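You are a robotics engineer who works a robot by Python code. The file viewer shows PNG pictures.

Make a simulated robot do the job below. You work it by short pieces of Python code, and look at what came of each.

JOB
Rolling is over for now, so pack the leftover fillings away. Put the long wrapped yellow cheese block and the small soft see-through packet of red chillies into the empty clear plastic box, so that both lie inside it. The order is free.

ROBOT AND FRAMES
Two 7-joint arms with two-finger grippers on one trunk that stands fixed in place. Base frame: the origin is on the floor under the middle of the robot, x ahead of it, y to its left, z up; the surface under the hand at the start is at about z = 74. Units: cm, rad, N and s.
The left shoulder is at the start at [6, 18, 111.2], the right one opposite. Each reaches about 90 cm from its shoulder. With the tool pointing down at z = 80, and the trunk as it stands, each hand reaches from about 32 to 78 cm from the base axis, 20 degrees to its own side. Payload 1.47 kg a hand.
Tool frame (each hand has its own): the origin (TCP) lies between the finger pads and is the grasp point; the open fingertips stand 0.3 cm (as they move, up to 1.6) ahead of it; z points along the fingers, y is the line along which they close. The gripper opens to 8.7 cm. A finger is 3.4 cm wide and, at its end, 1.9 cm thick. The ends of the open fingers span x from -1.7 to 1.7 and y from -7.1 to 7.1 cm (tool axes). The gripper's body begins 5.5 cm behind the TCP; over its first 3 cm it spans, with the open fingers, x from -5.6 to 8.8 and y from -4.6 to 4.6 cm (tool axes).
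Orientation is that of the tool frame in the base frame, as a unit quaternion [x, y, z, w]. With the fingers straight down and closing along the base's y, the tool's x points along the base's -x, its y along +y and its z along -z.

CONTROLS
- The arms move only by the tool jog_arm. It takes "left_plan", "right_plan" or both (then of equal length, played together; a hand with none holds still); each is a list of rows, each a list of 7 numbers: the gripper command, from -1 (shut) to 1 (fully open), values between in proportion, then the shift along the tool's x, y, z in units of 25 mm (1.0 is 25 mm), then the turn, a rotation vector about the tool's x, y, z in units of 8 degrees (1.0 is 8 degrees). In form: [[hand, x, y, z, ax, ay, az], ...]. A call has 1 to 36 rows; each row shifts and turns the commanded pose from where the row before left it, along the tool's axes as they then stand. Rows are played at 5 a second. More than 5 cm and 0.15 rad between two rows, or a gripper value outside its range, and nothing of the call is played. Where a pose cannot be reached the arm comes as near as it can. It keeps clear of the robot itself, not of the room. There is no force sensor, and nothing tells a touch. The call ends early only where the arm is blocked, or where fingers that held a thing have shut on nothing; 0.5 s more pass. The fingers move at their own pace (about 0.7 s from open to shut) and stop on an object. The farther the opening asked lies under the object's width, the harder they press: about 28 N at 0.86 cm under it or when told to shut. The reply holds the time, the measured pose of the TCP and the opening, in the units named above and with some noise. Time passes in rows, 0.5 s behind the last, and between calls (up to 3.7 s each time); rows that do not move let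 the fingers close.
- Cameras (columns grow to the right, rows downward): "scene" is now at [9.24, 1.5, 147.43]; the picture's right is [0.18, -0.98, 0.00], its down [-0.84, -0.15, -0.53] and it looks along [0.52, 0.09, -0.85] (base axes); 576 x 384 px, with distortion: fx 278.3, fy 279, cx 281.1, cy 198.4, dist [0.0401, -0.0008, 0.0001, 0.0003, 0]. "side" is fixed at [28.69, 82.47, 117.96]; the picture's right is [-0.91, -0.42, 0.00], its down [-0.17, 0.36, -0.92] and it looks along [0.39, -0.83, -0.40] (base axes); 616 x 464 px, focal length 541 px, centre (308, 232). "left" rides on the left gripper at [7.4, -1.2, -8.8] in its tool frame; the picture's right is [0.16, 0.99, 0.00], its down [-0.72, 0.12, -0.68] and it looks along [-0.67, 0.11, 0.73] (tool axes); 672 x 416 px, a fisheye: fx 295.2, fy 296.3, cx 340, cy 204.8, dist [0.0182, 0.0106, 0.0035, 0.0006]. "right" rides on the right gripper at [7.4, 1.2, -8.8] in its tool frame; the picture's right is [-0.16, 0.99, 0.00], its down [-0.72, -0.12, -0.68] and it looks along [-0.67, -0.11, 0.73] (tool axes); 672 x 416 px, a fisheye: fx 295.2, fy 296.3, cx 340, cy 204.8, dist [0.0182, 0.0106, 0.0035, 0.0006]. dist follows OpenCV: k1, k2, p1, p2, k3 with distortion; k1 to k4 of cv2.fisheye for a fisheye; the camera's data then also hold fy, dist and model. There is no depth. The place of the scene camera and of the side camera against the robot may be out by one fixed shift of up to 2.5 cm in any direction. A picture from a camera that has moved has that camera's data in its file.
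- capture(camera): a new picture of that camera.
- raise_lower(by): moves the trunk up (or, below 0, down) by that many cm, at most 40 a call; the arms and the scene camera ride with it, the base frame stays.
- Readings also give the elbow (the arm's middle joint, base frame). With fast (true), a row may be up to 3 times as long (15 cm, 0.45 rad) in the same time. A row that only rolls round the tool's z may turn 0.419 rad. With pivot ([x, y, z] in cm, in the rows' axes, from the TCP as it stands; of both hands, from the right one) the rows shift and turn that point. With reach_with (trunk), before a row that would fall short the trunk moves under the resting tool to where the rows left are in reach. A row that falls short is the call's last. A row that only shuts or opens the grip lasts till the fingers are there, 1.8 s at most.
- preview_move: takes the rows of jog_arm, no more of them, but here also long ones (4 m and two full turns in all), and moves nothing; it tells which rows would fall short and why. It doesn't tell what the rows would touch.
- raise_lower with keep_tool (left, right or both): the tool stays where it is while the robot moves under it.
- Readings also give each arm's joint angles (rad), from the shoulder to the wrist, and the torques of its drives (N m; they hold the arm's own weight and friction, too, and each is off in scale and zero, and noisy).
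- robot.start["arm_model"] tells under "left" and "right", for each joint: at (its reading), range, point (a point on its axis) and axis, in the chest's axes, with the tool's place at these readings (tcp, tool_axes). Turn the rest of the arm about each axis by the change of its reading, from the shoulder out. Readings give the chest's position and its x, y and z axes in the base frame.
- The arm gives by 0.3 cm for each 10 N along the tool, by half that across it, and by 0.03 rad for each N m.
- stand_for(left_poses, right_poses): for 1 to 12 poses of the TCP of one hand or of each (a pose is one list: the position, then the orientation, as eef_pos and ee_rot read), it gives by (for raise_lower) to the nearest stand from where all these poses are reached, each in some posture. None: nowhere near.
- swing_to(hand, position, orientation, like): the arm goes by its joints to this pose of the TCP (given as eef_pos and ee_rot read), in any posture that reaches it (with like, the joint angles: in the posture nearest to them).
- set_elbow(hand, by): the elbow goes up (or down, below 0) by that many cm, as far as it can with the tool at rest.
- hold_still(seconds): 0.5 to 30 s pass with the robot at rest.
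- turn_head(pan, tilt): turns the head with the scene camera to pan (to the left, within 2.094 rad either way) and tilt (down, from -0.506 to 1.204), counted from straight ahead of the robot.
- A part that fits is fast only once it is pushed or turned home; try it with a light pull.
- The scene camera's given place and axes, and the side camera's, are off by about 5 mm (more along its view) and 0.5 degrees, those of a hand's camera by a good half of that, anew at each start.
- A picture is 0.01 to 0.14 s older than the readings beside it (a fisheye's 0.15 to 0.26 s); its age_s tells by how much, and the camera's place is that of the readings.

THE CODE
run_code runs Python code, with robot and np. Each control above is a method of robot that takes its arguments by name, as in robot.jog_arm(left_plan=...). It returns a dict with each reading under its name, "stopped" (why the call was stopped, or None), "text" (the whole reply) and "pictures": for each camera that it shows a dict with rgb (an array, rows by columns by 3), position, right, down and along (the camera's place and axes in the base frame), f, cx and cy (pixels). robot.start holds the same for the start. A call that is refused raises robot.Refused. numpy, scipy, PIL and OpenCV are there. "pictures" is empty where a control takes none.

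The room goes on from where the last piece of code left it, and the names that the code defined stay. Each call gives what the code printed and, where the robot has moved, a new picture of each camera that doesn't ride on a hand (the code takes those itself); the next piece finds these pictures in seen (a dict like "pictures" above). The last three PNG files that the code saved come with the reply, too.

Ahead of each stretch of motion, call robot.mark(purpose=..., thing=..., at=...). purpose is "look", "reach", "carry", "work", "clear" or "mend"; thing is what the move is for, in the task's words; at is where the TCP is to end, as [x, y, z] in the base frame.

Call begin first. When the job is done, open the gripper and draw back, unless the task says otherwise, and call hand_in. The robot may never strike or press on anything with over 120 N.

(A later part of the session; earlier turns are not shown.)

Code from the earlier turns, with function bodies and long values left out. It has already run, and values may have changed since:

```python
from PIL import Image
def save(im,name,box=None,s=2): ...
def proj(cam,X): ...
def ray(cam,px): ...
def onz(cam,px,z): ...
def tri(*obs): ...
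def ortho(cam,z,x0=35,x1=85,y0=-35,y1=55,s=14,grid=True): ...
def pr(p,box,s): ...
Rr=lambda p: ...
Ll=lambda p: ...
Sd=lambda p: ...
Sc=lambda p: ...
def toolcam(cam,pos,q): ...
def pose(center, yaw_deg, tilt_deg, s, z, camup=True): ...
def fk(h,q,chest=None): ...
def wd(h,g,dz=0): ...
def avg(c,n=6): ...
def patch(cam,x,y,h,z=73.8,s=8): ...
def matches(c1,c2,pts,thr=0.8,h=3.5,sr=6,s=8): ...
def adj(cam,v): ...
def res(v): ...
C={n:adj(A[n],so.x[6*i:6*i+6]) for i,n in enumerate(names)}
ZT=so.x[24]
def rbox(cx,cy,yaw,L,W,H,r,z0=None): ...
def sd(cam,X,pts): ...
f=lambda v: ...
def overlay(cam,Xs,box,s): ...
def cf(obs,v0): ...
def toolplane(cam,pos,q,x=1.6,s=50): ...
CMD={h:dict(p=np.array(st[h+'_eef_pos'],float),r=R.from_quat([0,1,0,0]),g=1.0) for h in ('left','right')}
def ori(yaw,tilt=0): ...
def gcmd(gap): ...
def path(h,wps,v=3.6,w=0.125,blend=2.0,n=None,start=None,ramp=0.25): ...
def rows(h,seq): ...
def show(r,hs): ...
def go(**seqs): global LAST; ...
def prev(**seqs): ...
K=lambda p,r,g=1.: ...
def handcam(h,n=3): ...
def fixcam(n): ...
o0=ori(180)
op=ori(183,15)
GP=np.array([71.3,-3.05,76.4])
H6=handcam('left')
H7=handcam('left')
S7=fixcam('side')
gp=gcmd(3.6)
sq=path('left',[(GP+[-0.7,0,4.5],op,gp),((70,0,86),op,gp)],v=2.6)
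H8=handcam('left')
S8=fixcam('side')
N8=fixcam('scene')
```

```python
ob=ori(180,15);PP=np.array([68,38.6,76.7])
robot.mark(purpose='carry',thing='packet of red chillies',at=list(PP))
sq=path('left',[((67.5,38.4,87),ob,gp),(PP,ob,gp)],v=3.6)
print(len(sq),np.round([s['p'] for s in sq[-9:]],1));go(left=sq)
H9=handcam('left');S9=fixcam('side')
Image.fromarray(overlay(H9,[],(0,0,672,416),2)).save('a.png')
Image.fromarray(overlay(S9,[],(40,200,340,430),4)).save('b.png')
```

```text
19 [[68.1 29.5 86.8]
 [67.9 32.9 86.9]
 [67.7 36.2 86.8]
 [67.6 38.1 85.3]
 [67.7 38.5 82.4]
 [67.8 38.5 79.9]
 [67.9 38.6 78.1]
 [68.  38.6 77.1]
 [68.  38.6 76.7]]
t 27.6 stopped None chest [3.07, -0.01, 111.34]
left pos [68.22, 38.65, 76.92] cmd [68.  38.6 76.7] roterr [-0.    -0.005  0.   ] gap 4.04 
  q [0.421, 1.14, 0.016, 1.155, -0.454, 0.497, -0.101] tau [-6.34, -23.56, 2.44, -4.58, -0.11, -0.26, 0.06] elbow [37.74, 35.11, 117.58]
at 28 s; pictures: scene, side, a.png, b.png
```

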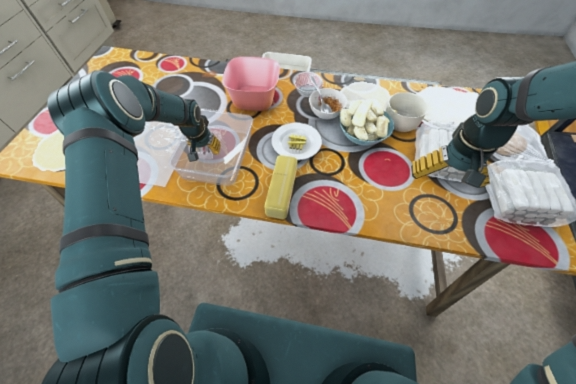

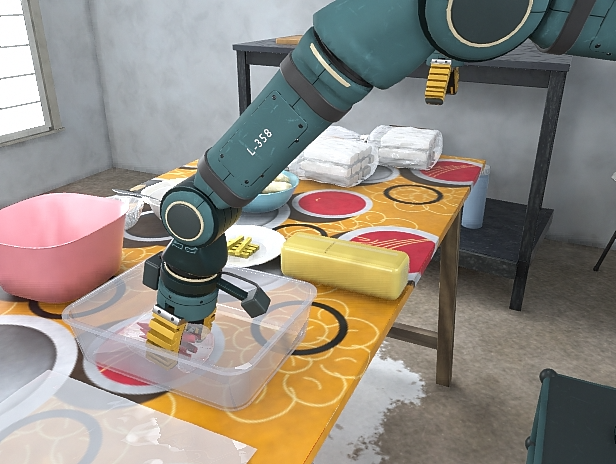

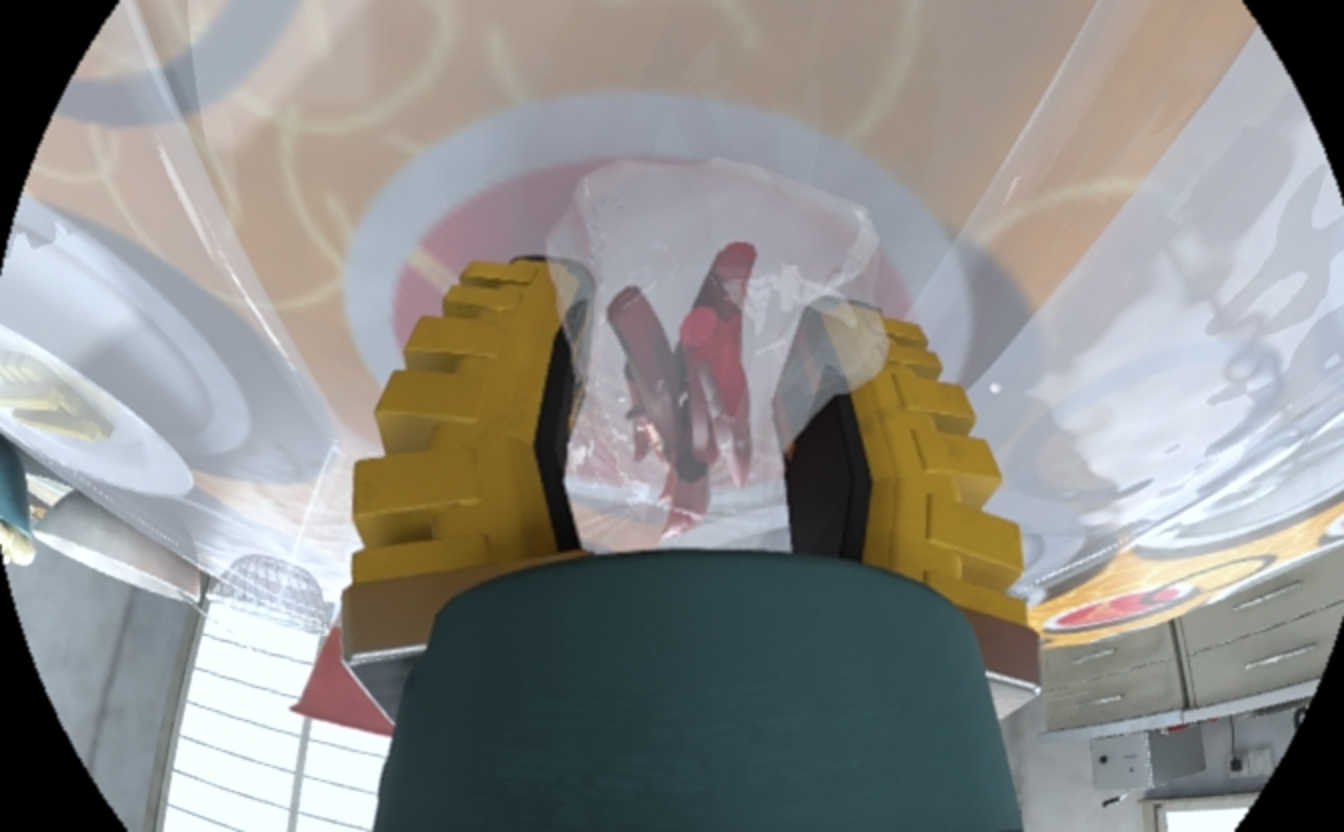

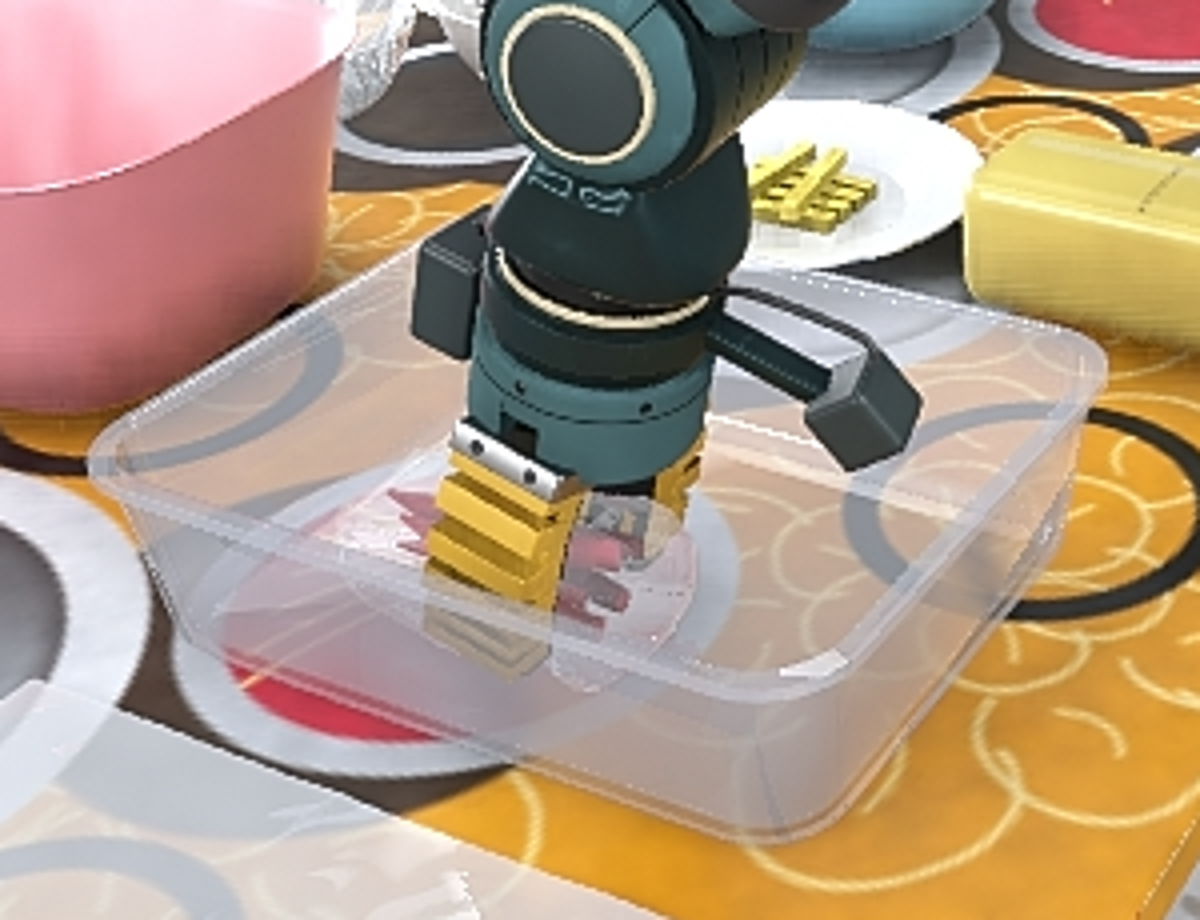

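```python
robot.mark(purpose='clear',thing='packet of red chillies',at=[66.5,37.5,85])
sq=[K(PP+[0,0,-0.1],ob,gcmd(4.8)),K(PP+[0,0,-0.1],ob,gcmd(5.6))]
sq+=path('left',[((67.4,38.55,81),ob,gcmd(6.0)),((66.5,37.5,85),ob,gcmd(6.3))],v=2.4,start=sq[-1])
go(left=sq)
H10=handcam('left');S10=fixcam('side');N10=fixcam('scene')
Image.fromarray(overlay(H10,[rbox(57.3,11,180,19.8,6.5,6.2,1.0)],(0,0,672,416),2)).save('a.png')
Image.fromarray(np.hstack([ortho(c,76.2,52,86,22,49,18) for c in (H10,N10,S10)])).save('b.png')
Image.fromarray(np.hstack([ortho(c,80.1,43,72,3,19,24) for c in (H10,N10,S10,H8)])).save('c.png')
```

```text
t 29.8 stopped None chest [3.11, 0.02, 111.33]
left pos [66.53, 37.61, 85.13] cmd [66.5 37.5 85. ] roterr [-0.002 -0.003 -0.   ] gap 6.41 
  q [0.361, 0.934, 0.0, 1.346, -0.443, 0.527, -0.061] tau [-7.6, -25.05, 3.79, -6.21, 0.16, -0.19, 0.03] elbow [35.51, 35.08, 124.91]
at 30 s; pictures: scene, side, a.png, b.png, c.png
```

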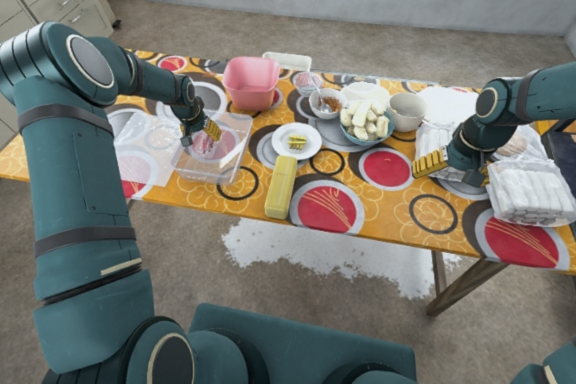

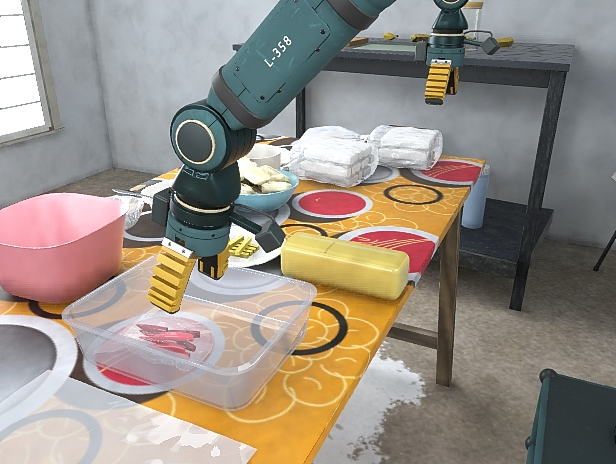

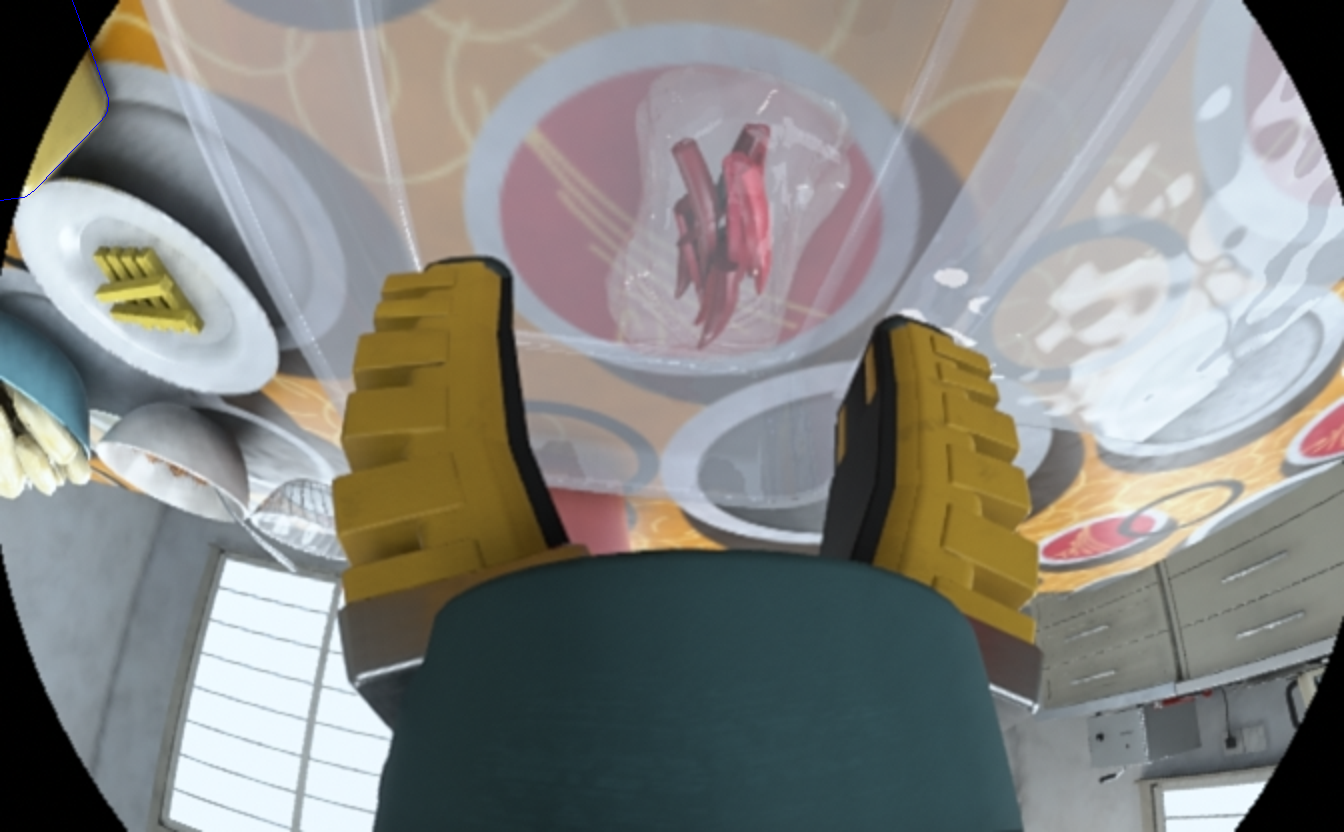

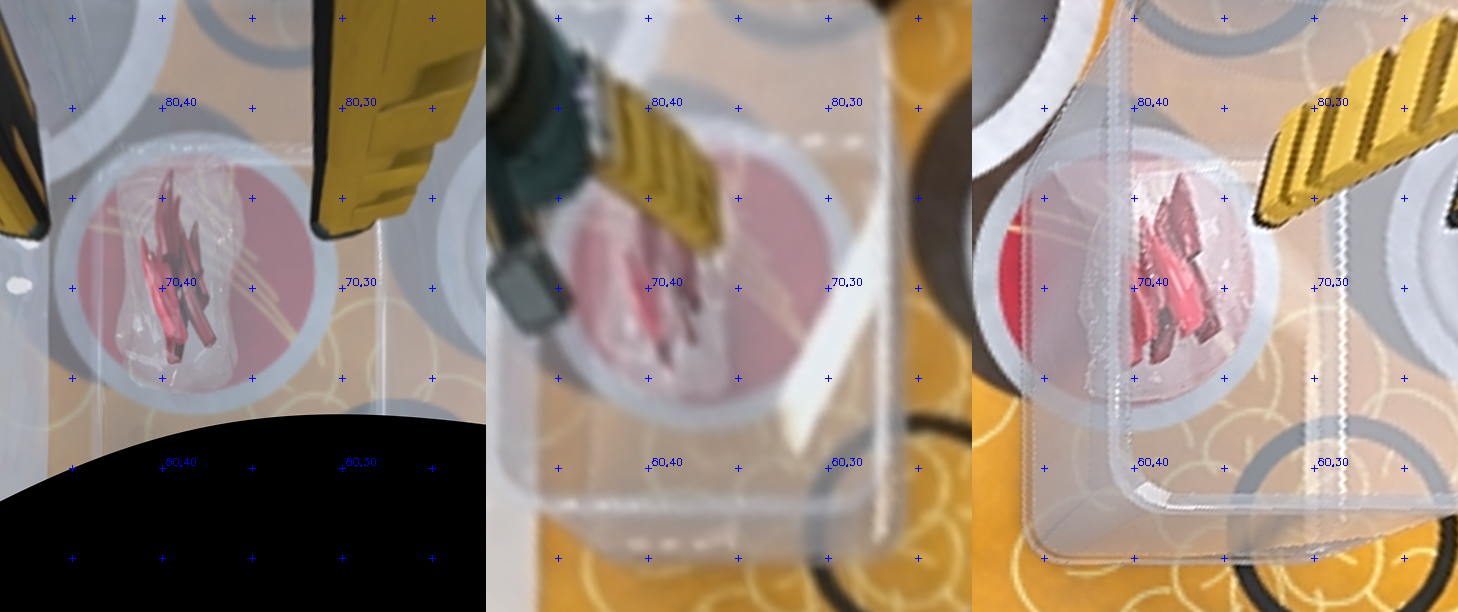

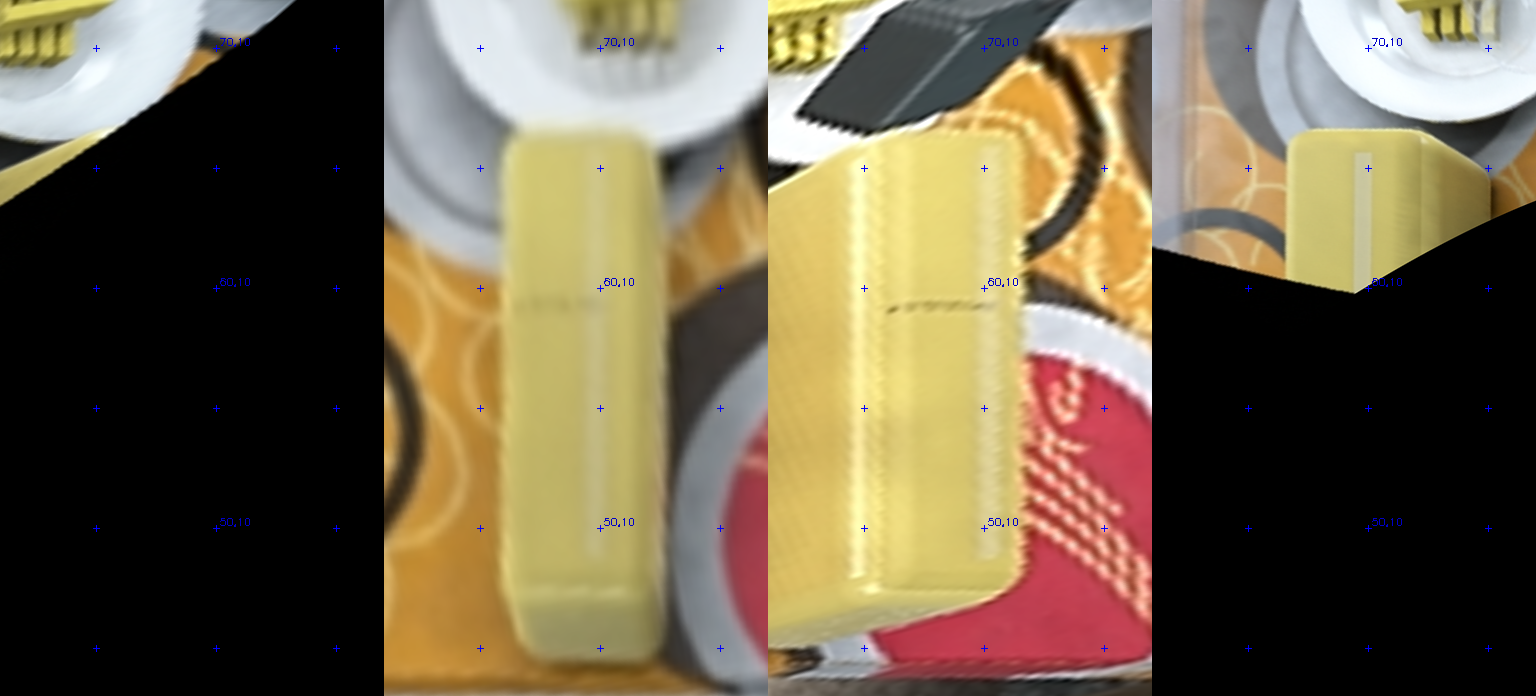

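```python
GC=np.array([57.1,10.85,78.55])
robot.mark(purpose='reach',thing='cheese block',at=list(GC))
sq=path('left',[(GC+[0,0,7.5],o0,gcmd(7.8)),(GC,o0,gcmd(7.4))],v=3.6)
sq+=[K(GC,o0,-1)]
print(len(sq));go(left=sq)
H11=handcam('left');S11=fixcam('side')
Image.fromarray(overlay(H11,[],(0,0,672,416),2)).save('a.png')
Image.fromarray(overlay(S11,[rbox(57.2,11,180,19.8,6.5,6.2,1.0)],(240,140,440,310),5)).save('b.png')
```

```text
15
t 34.0 stopped None chest [3.11, 0.01, 111.29]
left pos [57.33, 10.98, 78.64] cmd [57.1  10.85 78.55] roterr [0.    0.    0.002] gap 7.04 
  q [-0.154, 1.082, -0.157, 1.635, -0.452, 0.499, 0.485] tau [-7.16, -20.93, 2.45, -5.07, 0.13, -0.06, -0.09] elbow [39.53, 18.27, 125.89]
at 34 s; pictures: scene, side, a.png, b.png
```

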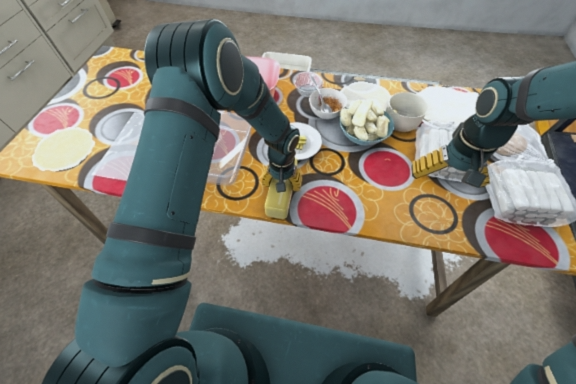

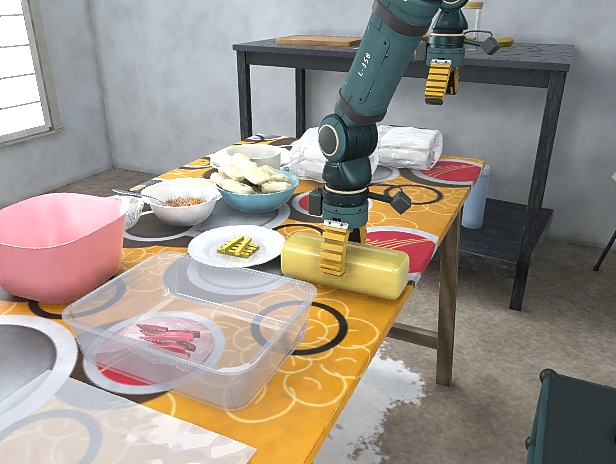

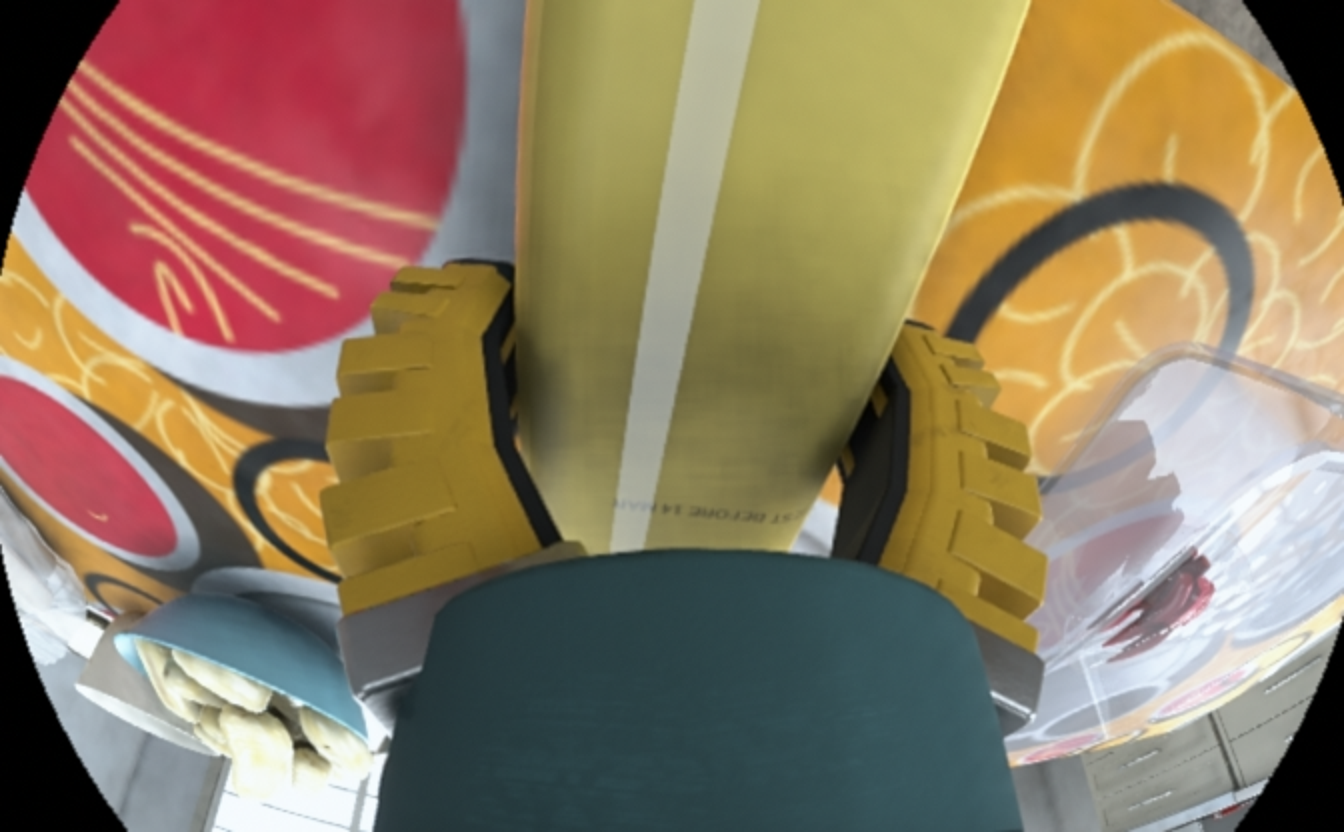

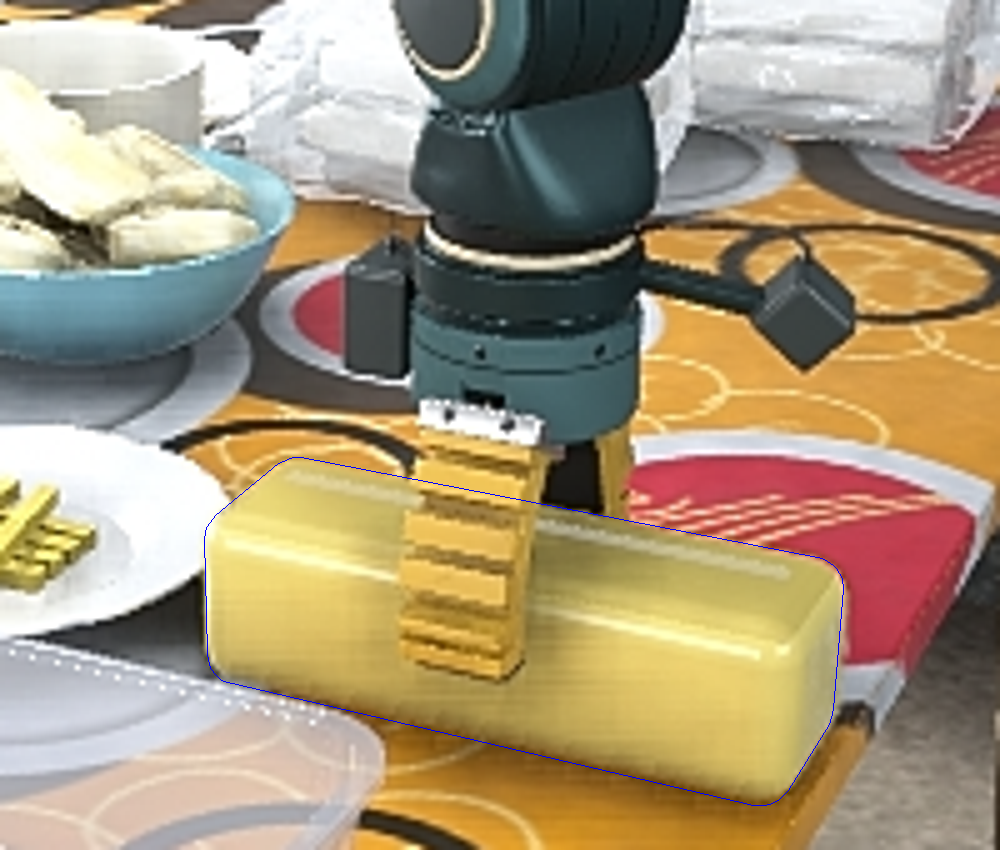

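```python
PC=np.array([68.1,31.9,78.8])
robot.mark(purpose='carry',thing='cheese block',at=list(PC))
sq=path('left',[((57.6,12,88),o0,-1),((68.1,31.9,88.5),o0,-1),((68.1,31.9,86.2),o0,-1)],v=3.0)
print(len(sq));go(left=sq)
H12=handcam('left');S12=fixcam('side');N12=fixcam('scene');p=LAST['left_eef_pos']
Xc=rbox(p[0]-0.1,p[1],180,19.8,6.6,6.2,1.0,p[2]-4.7)
Image.fromarray(overlay(S12,[Xc],(40,170,340,430),4)).save('a.png')
Image.fromarray(np.hstack([ortho(H12,80.7,54,85.12,20,49,18),toolplane(H12,p,LAST['left_ee_rot'],s=40)])).save('b.png')
Image.fromarray(overlay(N12,[Xc],(150,80,300,200),6)).save('c.png')
```

```text
16
t 38.3 stopped None chest [3.16, 0.04, 111.31]
left pos [68.24, 31.95, 86.31] cmd [68.1 31.9 86.2] roterr [0. 0. 0.] gap 6.72 
  q [0.222, 1.063, -0.033, 1.077, -0.387, 0.953, -0.019] tau [-10.17, -29.81, 4.6, -8.16, 0.1, 0.09, 0.07] elbow [38.74, 29.84, 122.12]
at 38 s; pictures: scene, side, a.png, b.png, c.png
```

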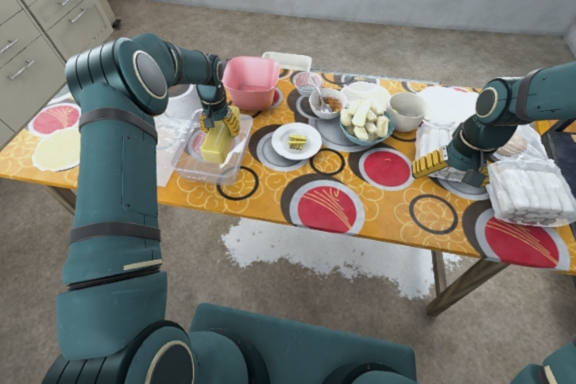

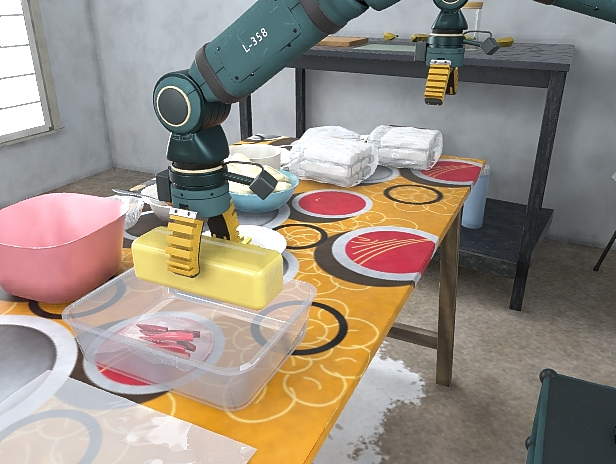

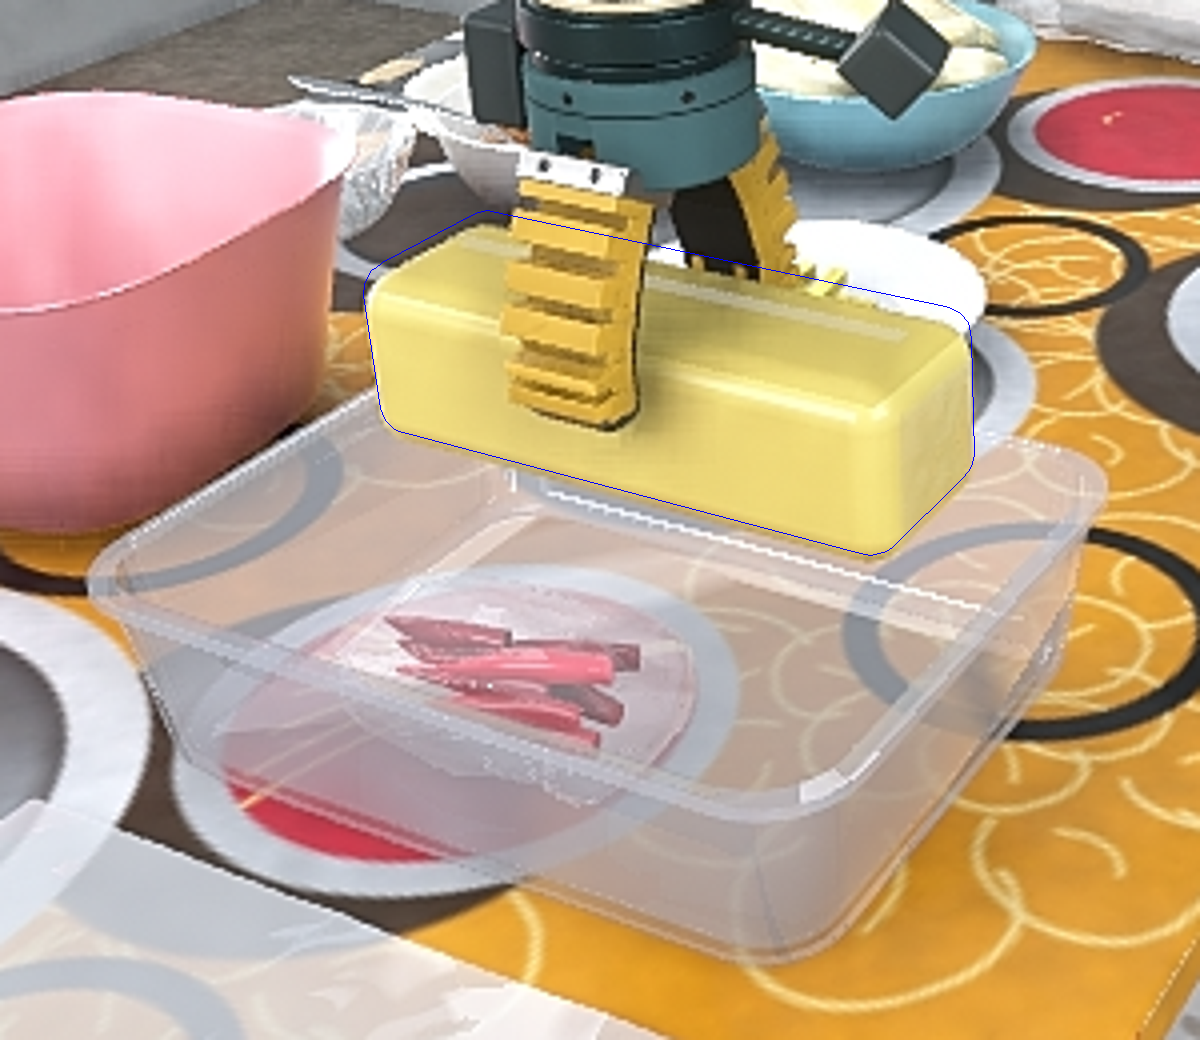

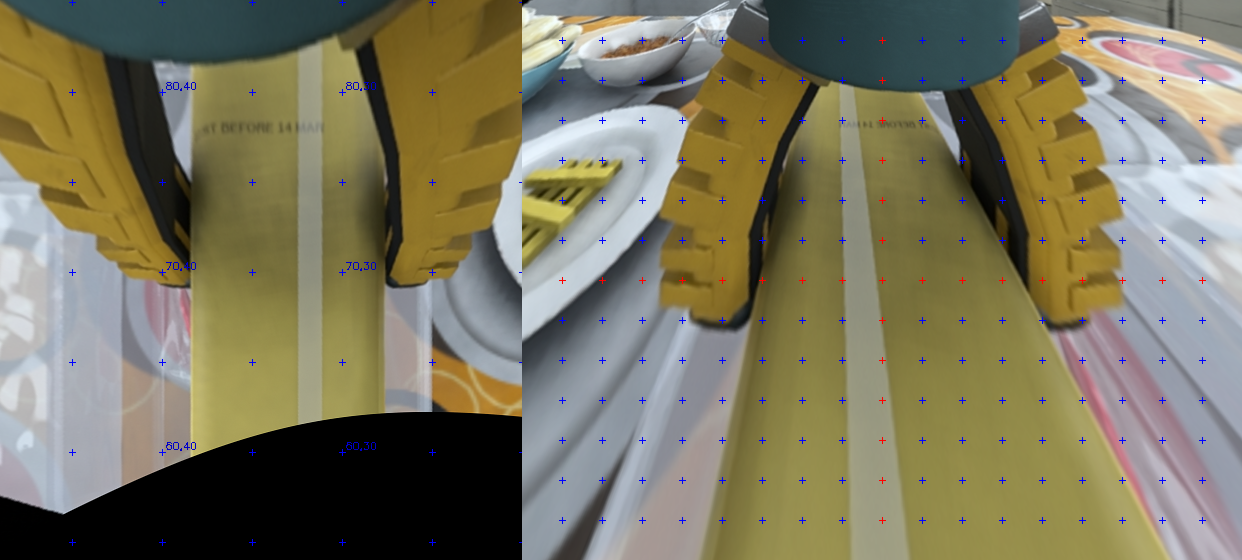

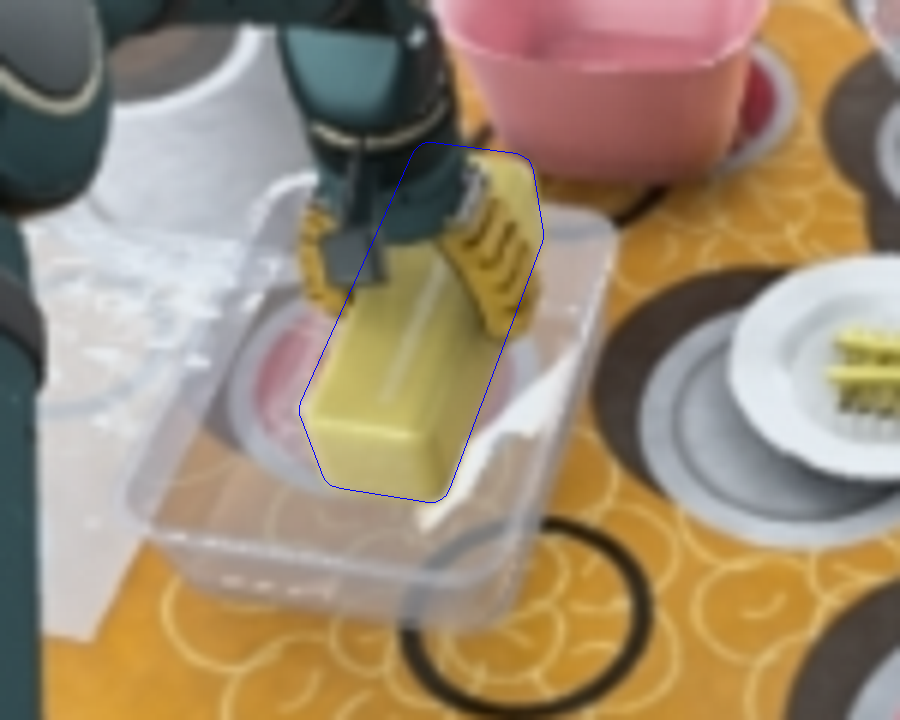

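```python
PC=np.array([68.1,31.9,78.85])
sq=path('left',[(PC,o0,-1)],v=1.8)
go(left=sq)
H13=handcam('left');S13=fixcam('side');p=LAST['left_eef_pos']
Xc=rbox(p[0]-0.1,p[1],180,19.8,6.6,6.1,1.0,ZT+0.2)
Image.fromarray(overlay(S13,[Xc],(40,170,340,430),4)).save('a.png')
Image.fromarray(overlay(H13,[],(0,0,672,416),2)).save('b.png')
Image.fromarray(ortho(H13,80.7,58,84,20,49,26)).save('c.png')
```

```text
t 39.7 stopped None chest [3.07, -0.01, 111.33]
left pos [68.27, 32.05, 79.54] cmd [68.1  31.9  78.85] roterr [-0.    -0.002  0.   ] gap 6.72 
  q [0.255, 1.197, -0.042, 1.002, -0.389, 0.885, -0.028] tau [-7.26, -21.89, 2.78, -5.15, 0.03, -0.2, -0.05] elbow [39.99, 29.95, 117.05]
at 40 s; pictures: scene, side, a.png, b.png, c.png
```

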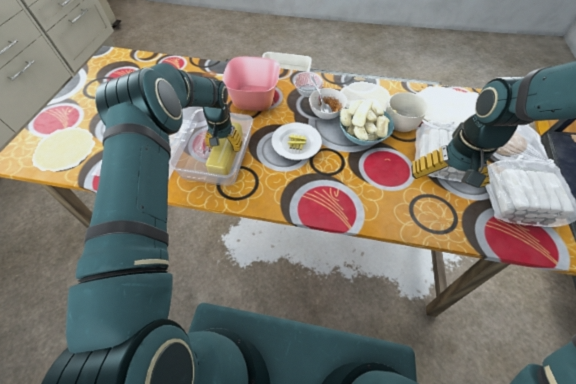

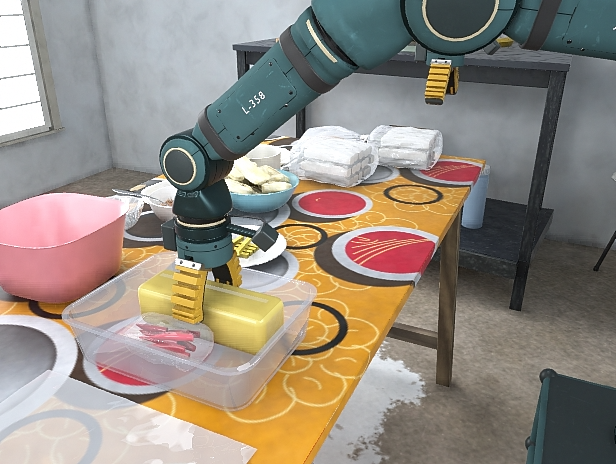

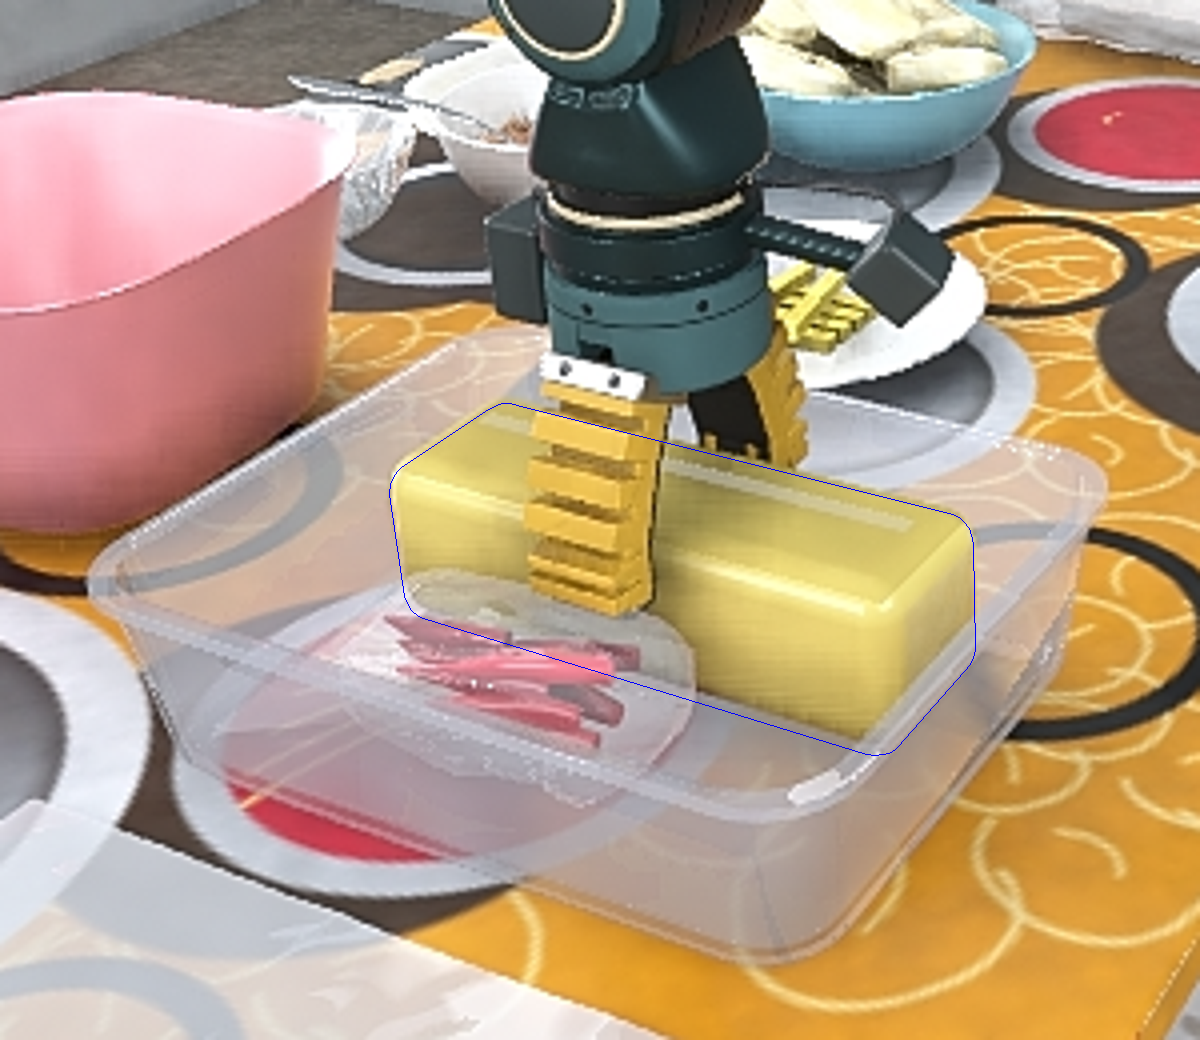

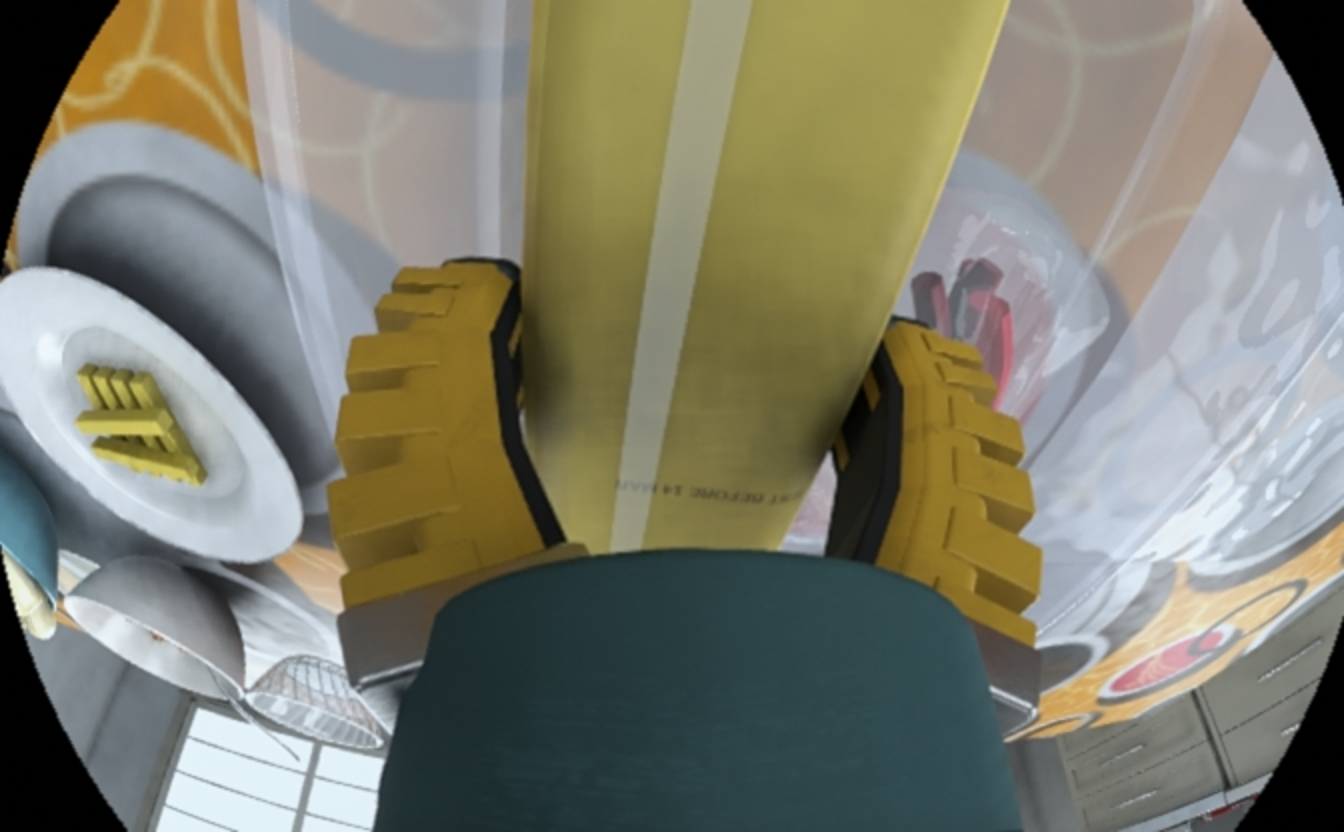

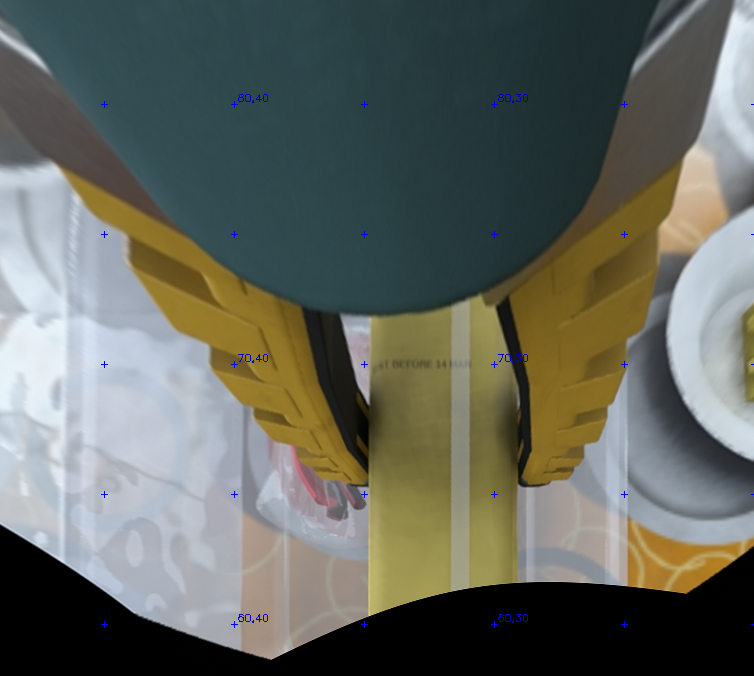

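```python
robot.mark(purpose='clear',thing='cheese block',at=[57,36,99])
q0=PC+[0,0.1,0.5]
sq=[K(q0,o0,gcmd(6.7))]*3
sq+=path('left',[(q0+[0,0,4.5],o0,gcmd(6.7)),(q0+[-1,0.4,8],o0,1),((57,36,99),o0,1)],v=3.4,start=sq[-1])
go(left=sq)
H14=handcam('left');S14=fixcam('side');N14=fixcam('scene')
Image.fromarray(overlay(S14,[],(40,170,340,430),4)).save('a.png')
Image.fromarray(overlay(H14,[],(0,0,672,416),2)).save('b.png')
Image.fromarray(np.vstack([overlay(C['scene'],[],(130,40,576,250),3),overlay(N14,[],(130,40,576,250),3)])).save('c.png')
```

```text
t 43.4 stopped None chest [3.12, 0.01, 111.31]
left pos [57.2, 36.02, 98.95] cmd [57. 36. 99.] roterr [0.    0.002 0.   ] gap 8.72 
  q [0.236, 0.583, -0.061, 1.574, -0.382, 0.922, -0.059] tau [-5.54, -19.38, 3.98, -6.73, 0.09, 0.03, -0.03] elbow [28.36, 32.95, 135.98]
at 43 s; pictures: scene, side, a.png, b.png, c.png
```

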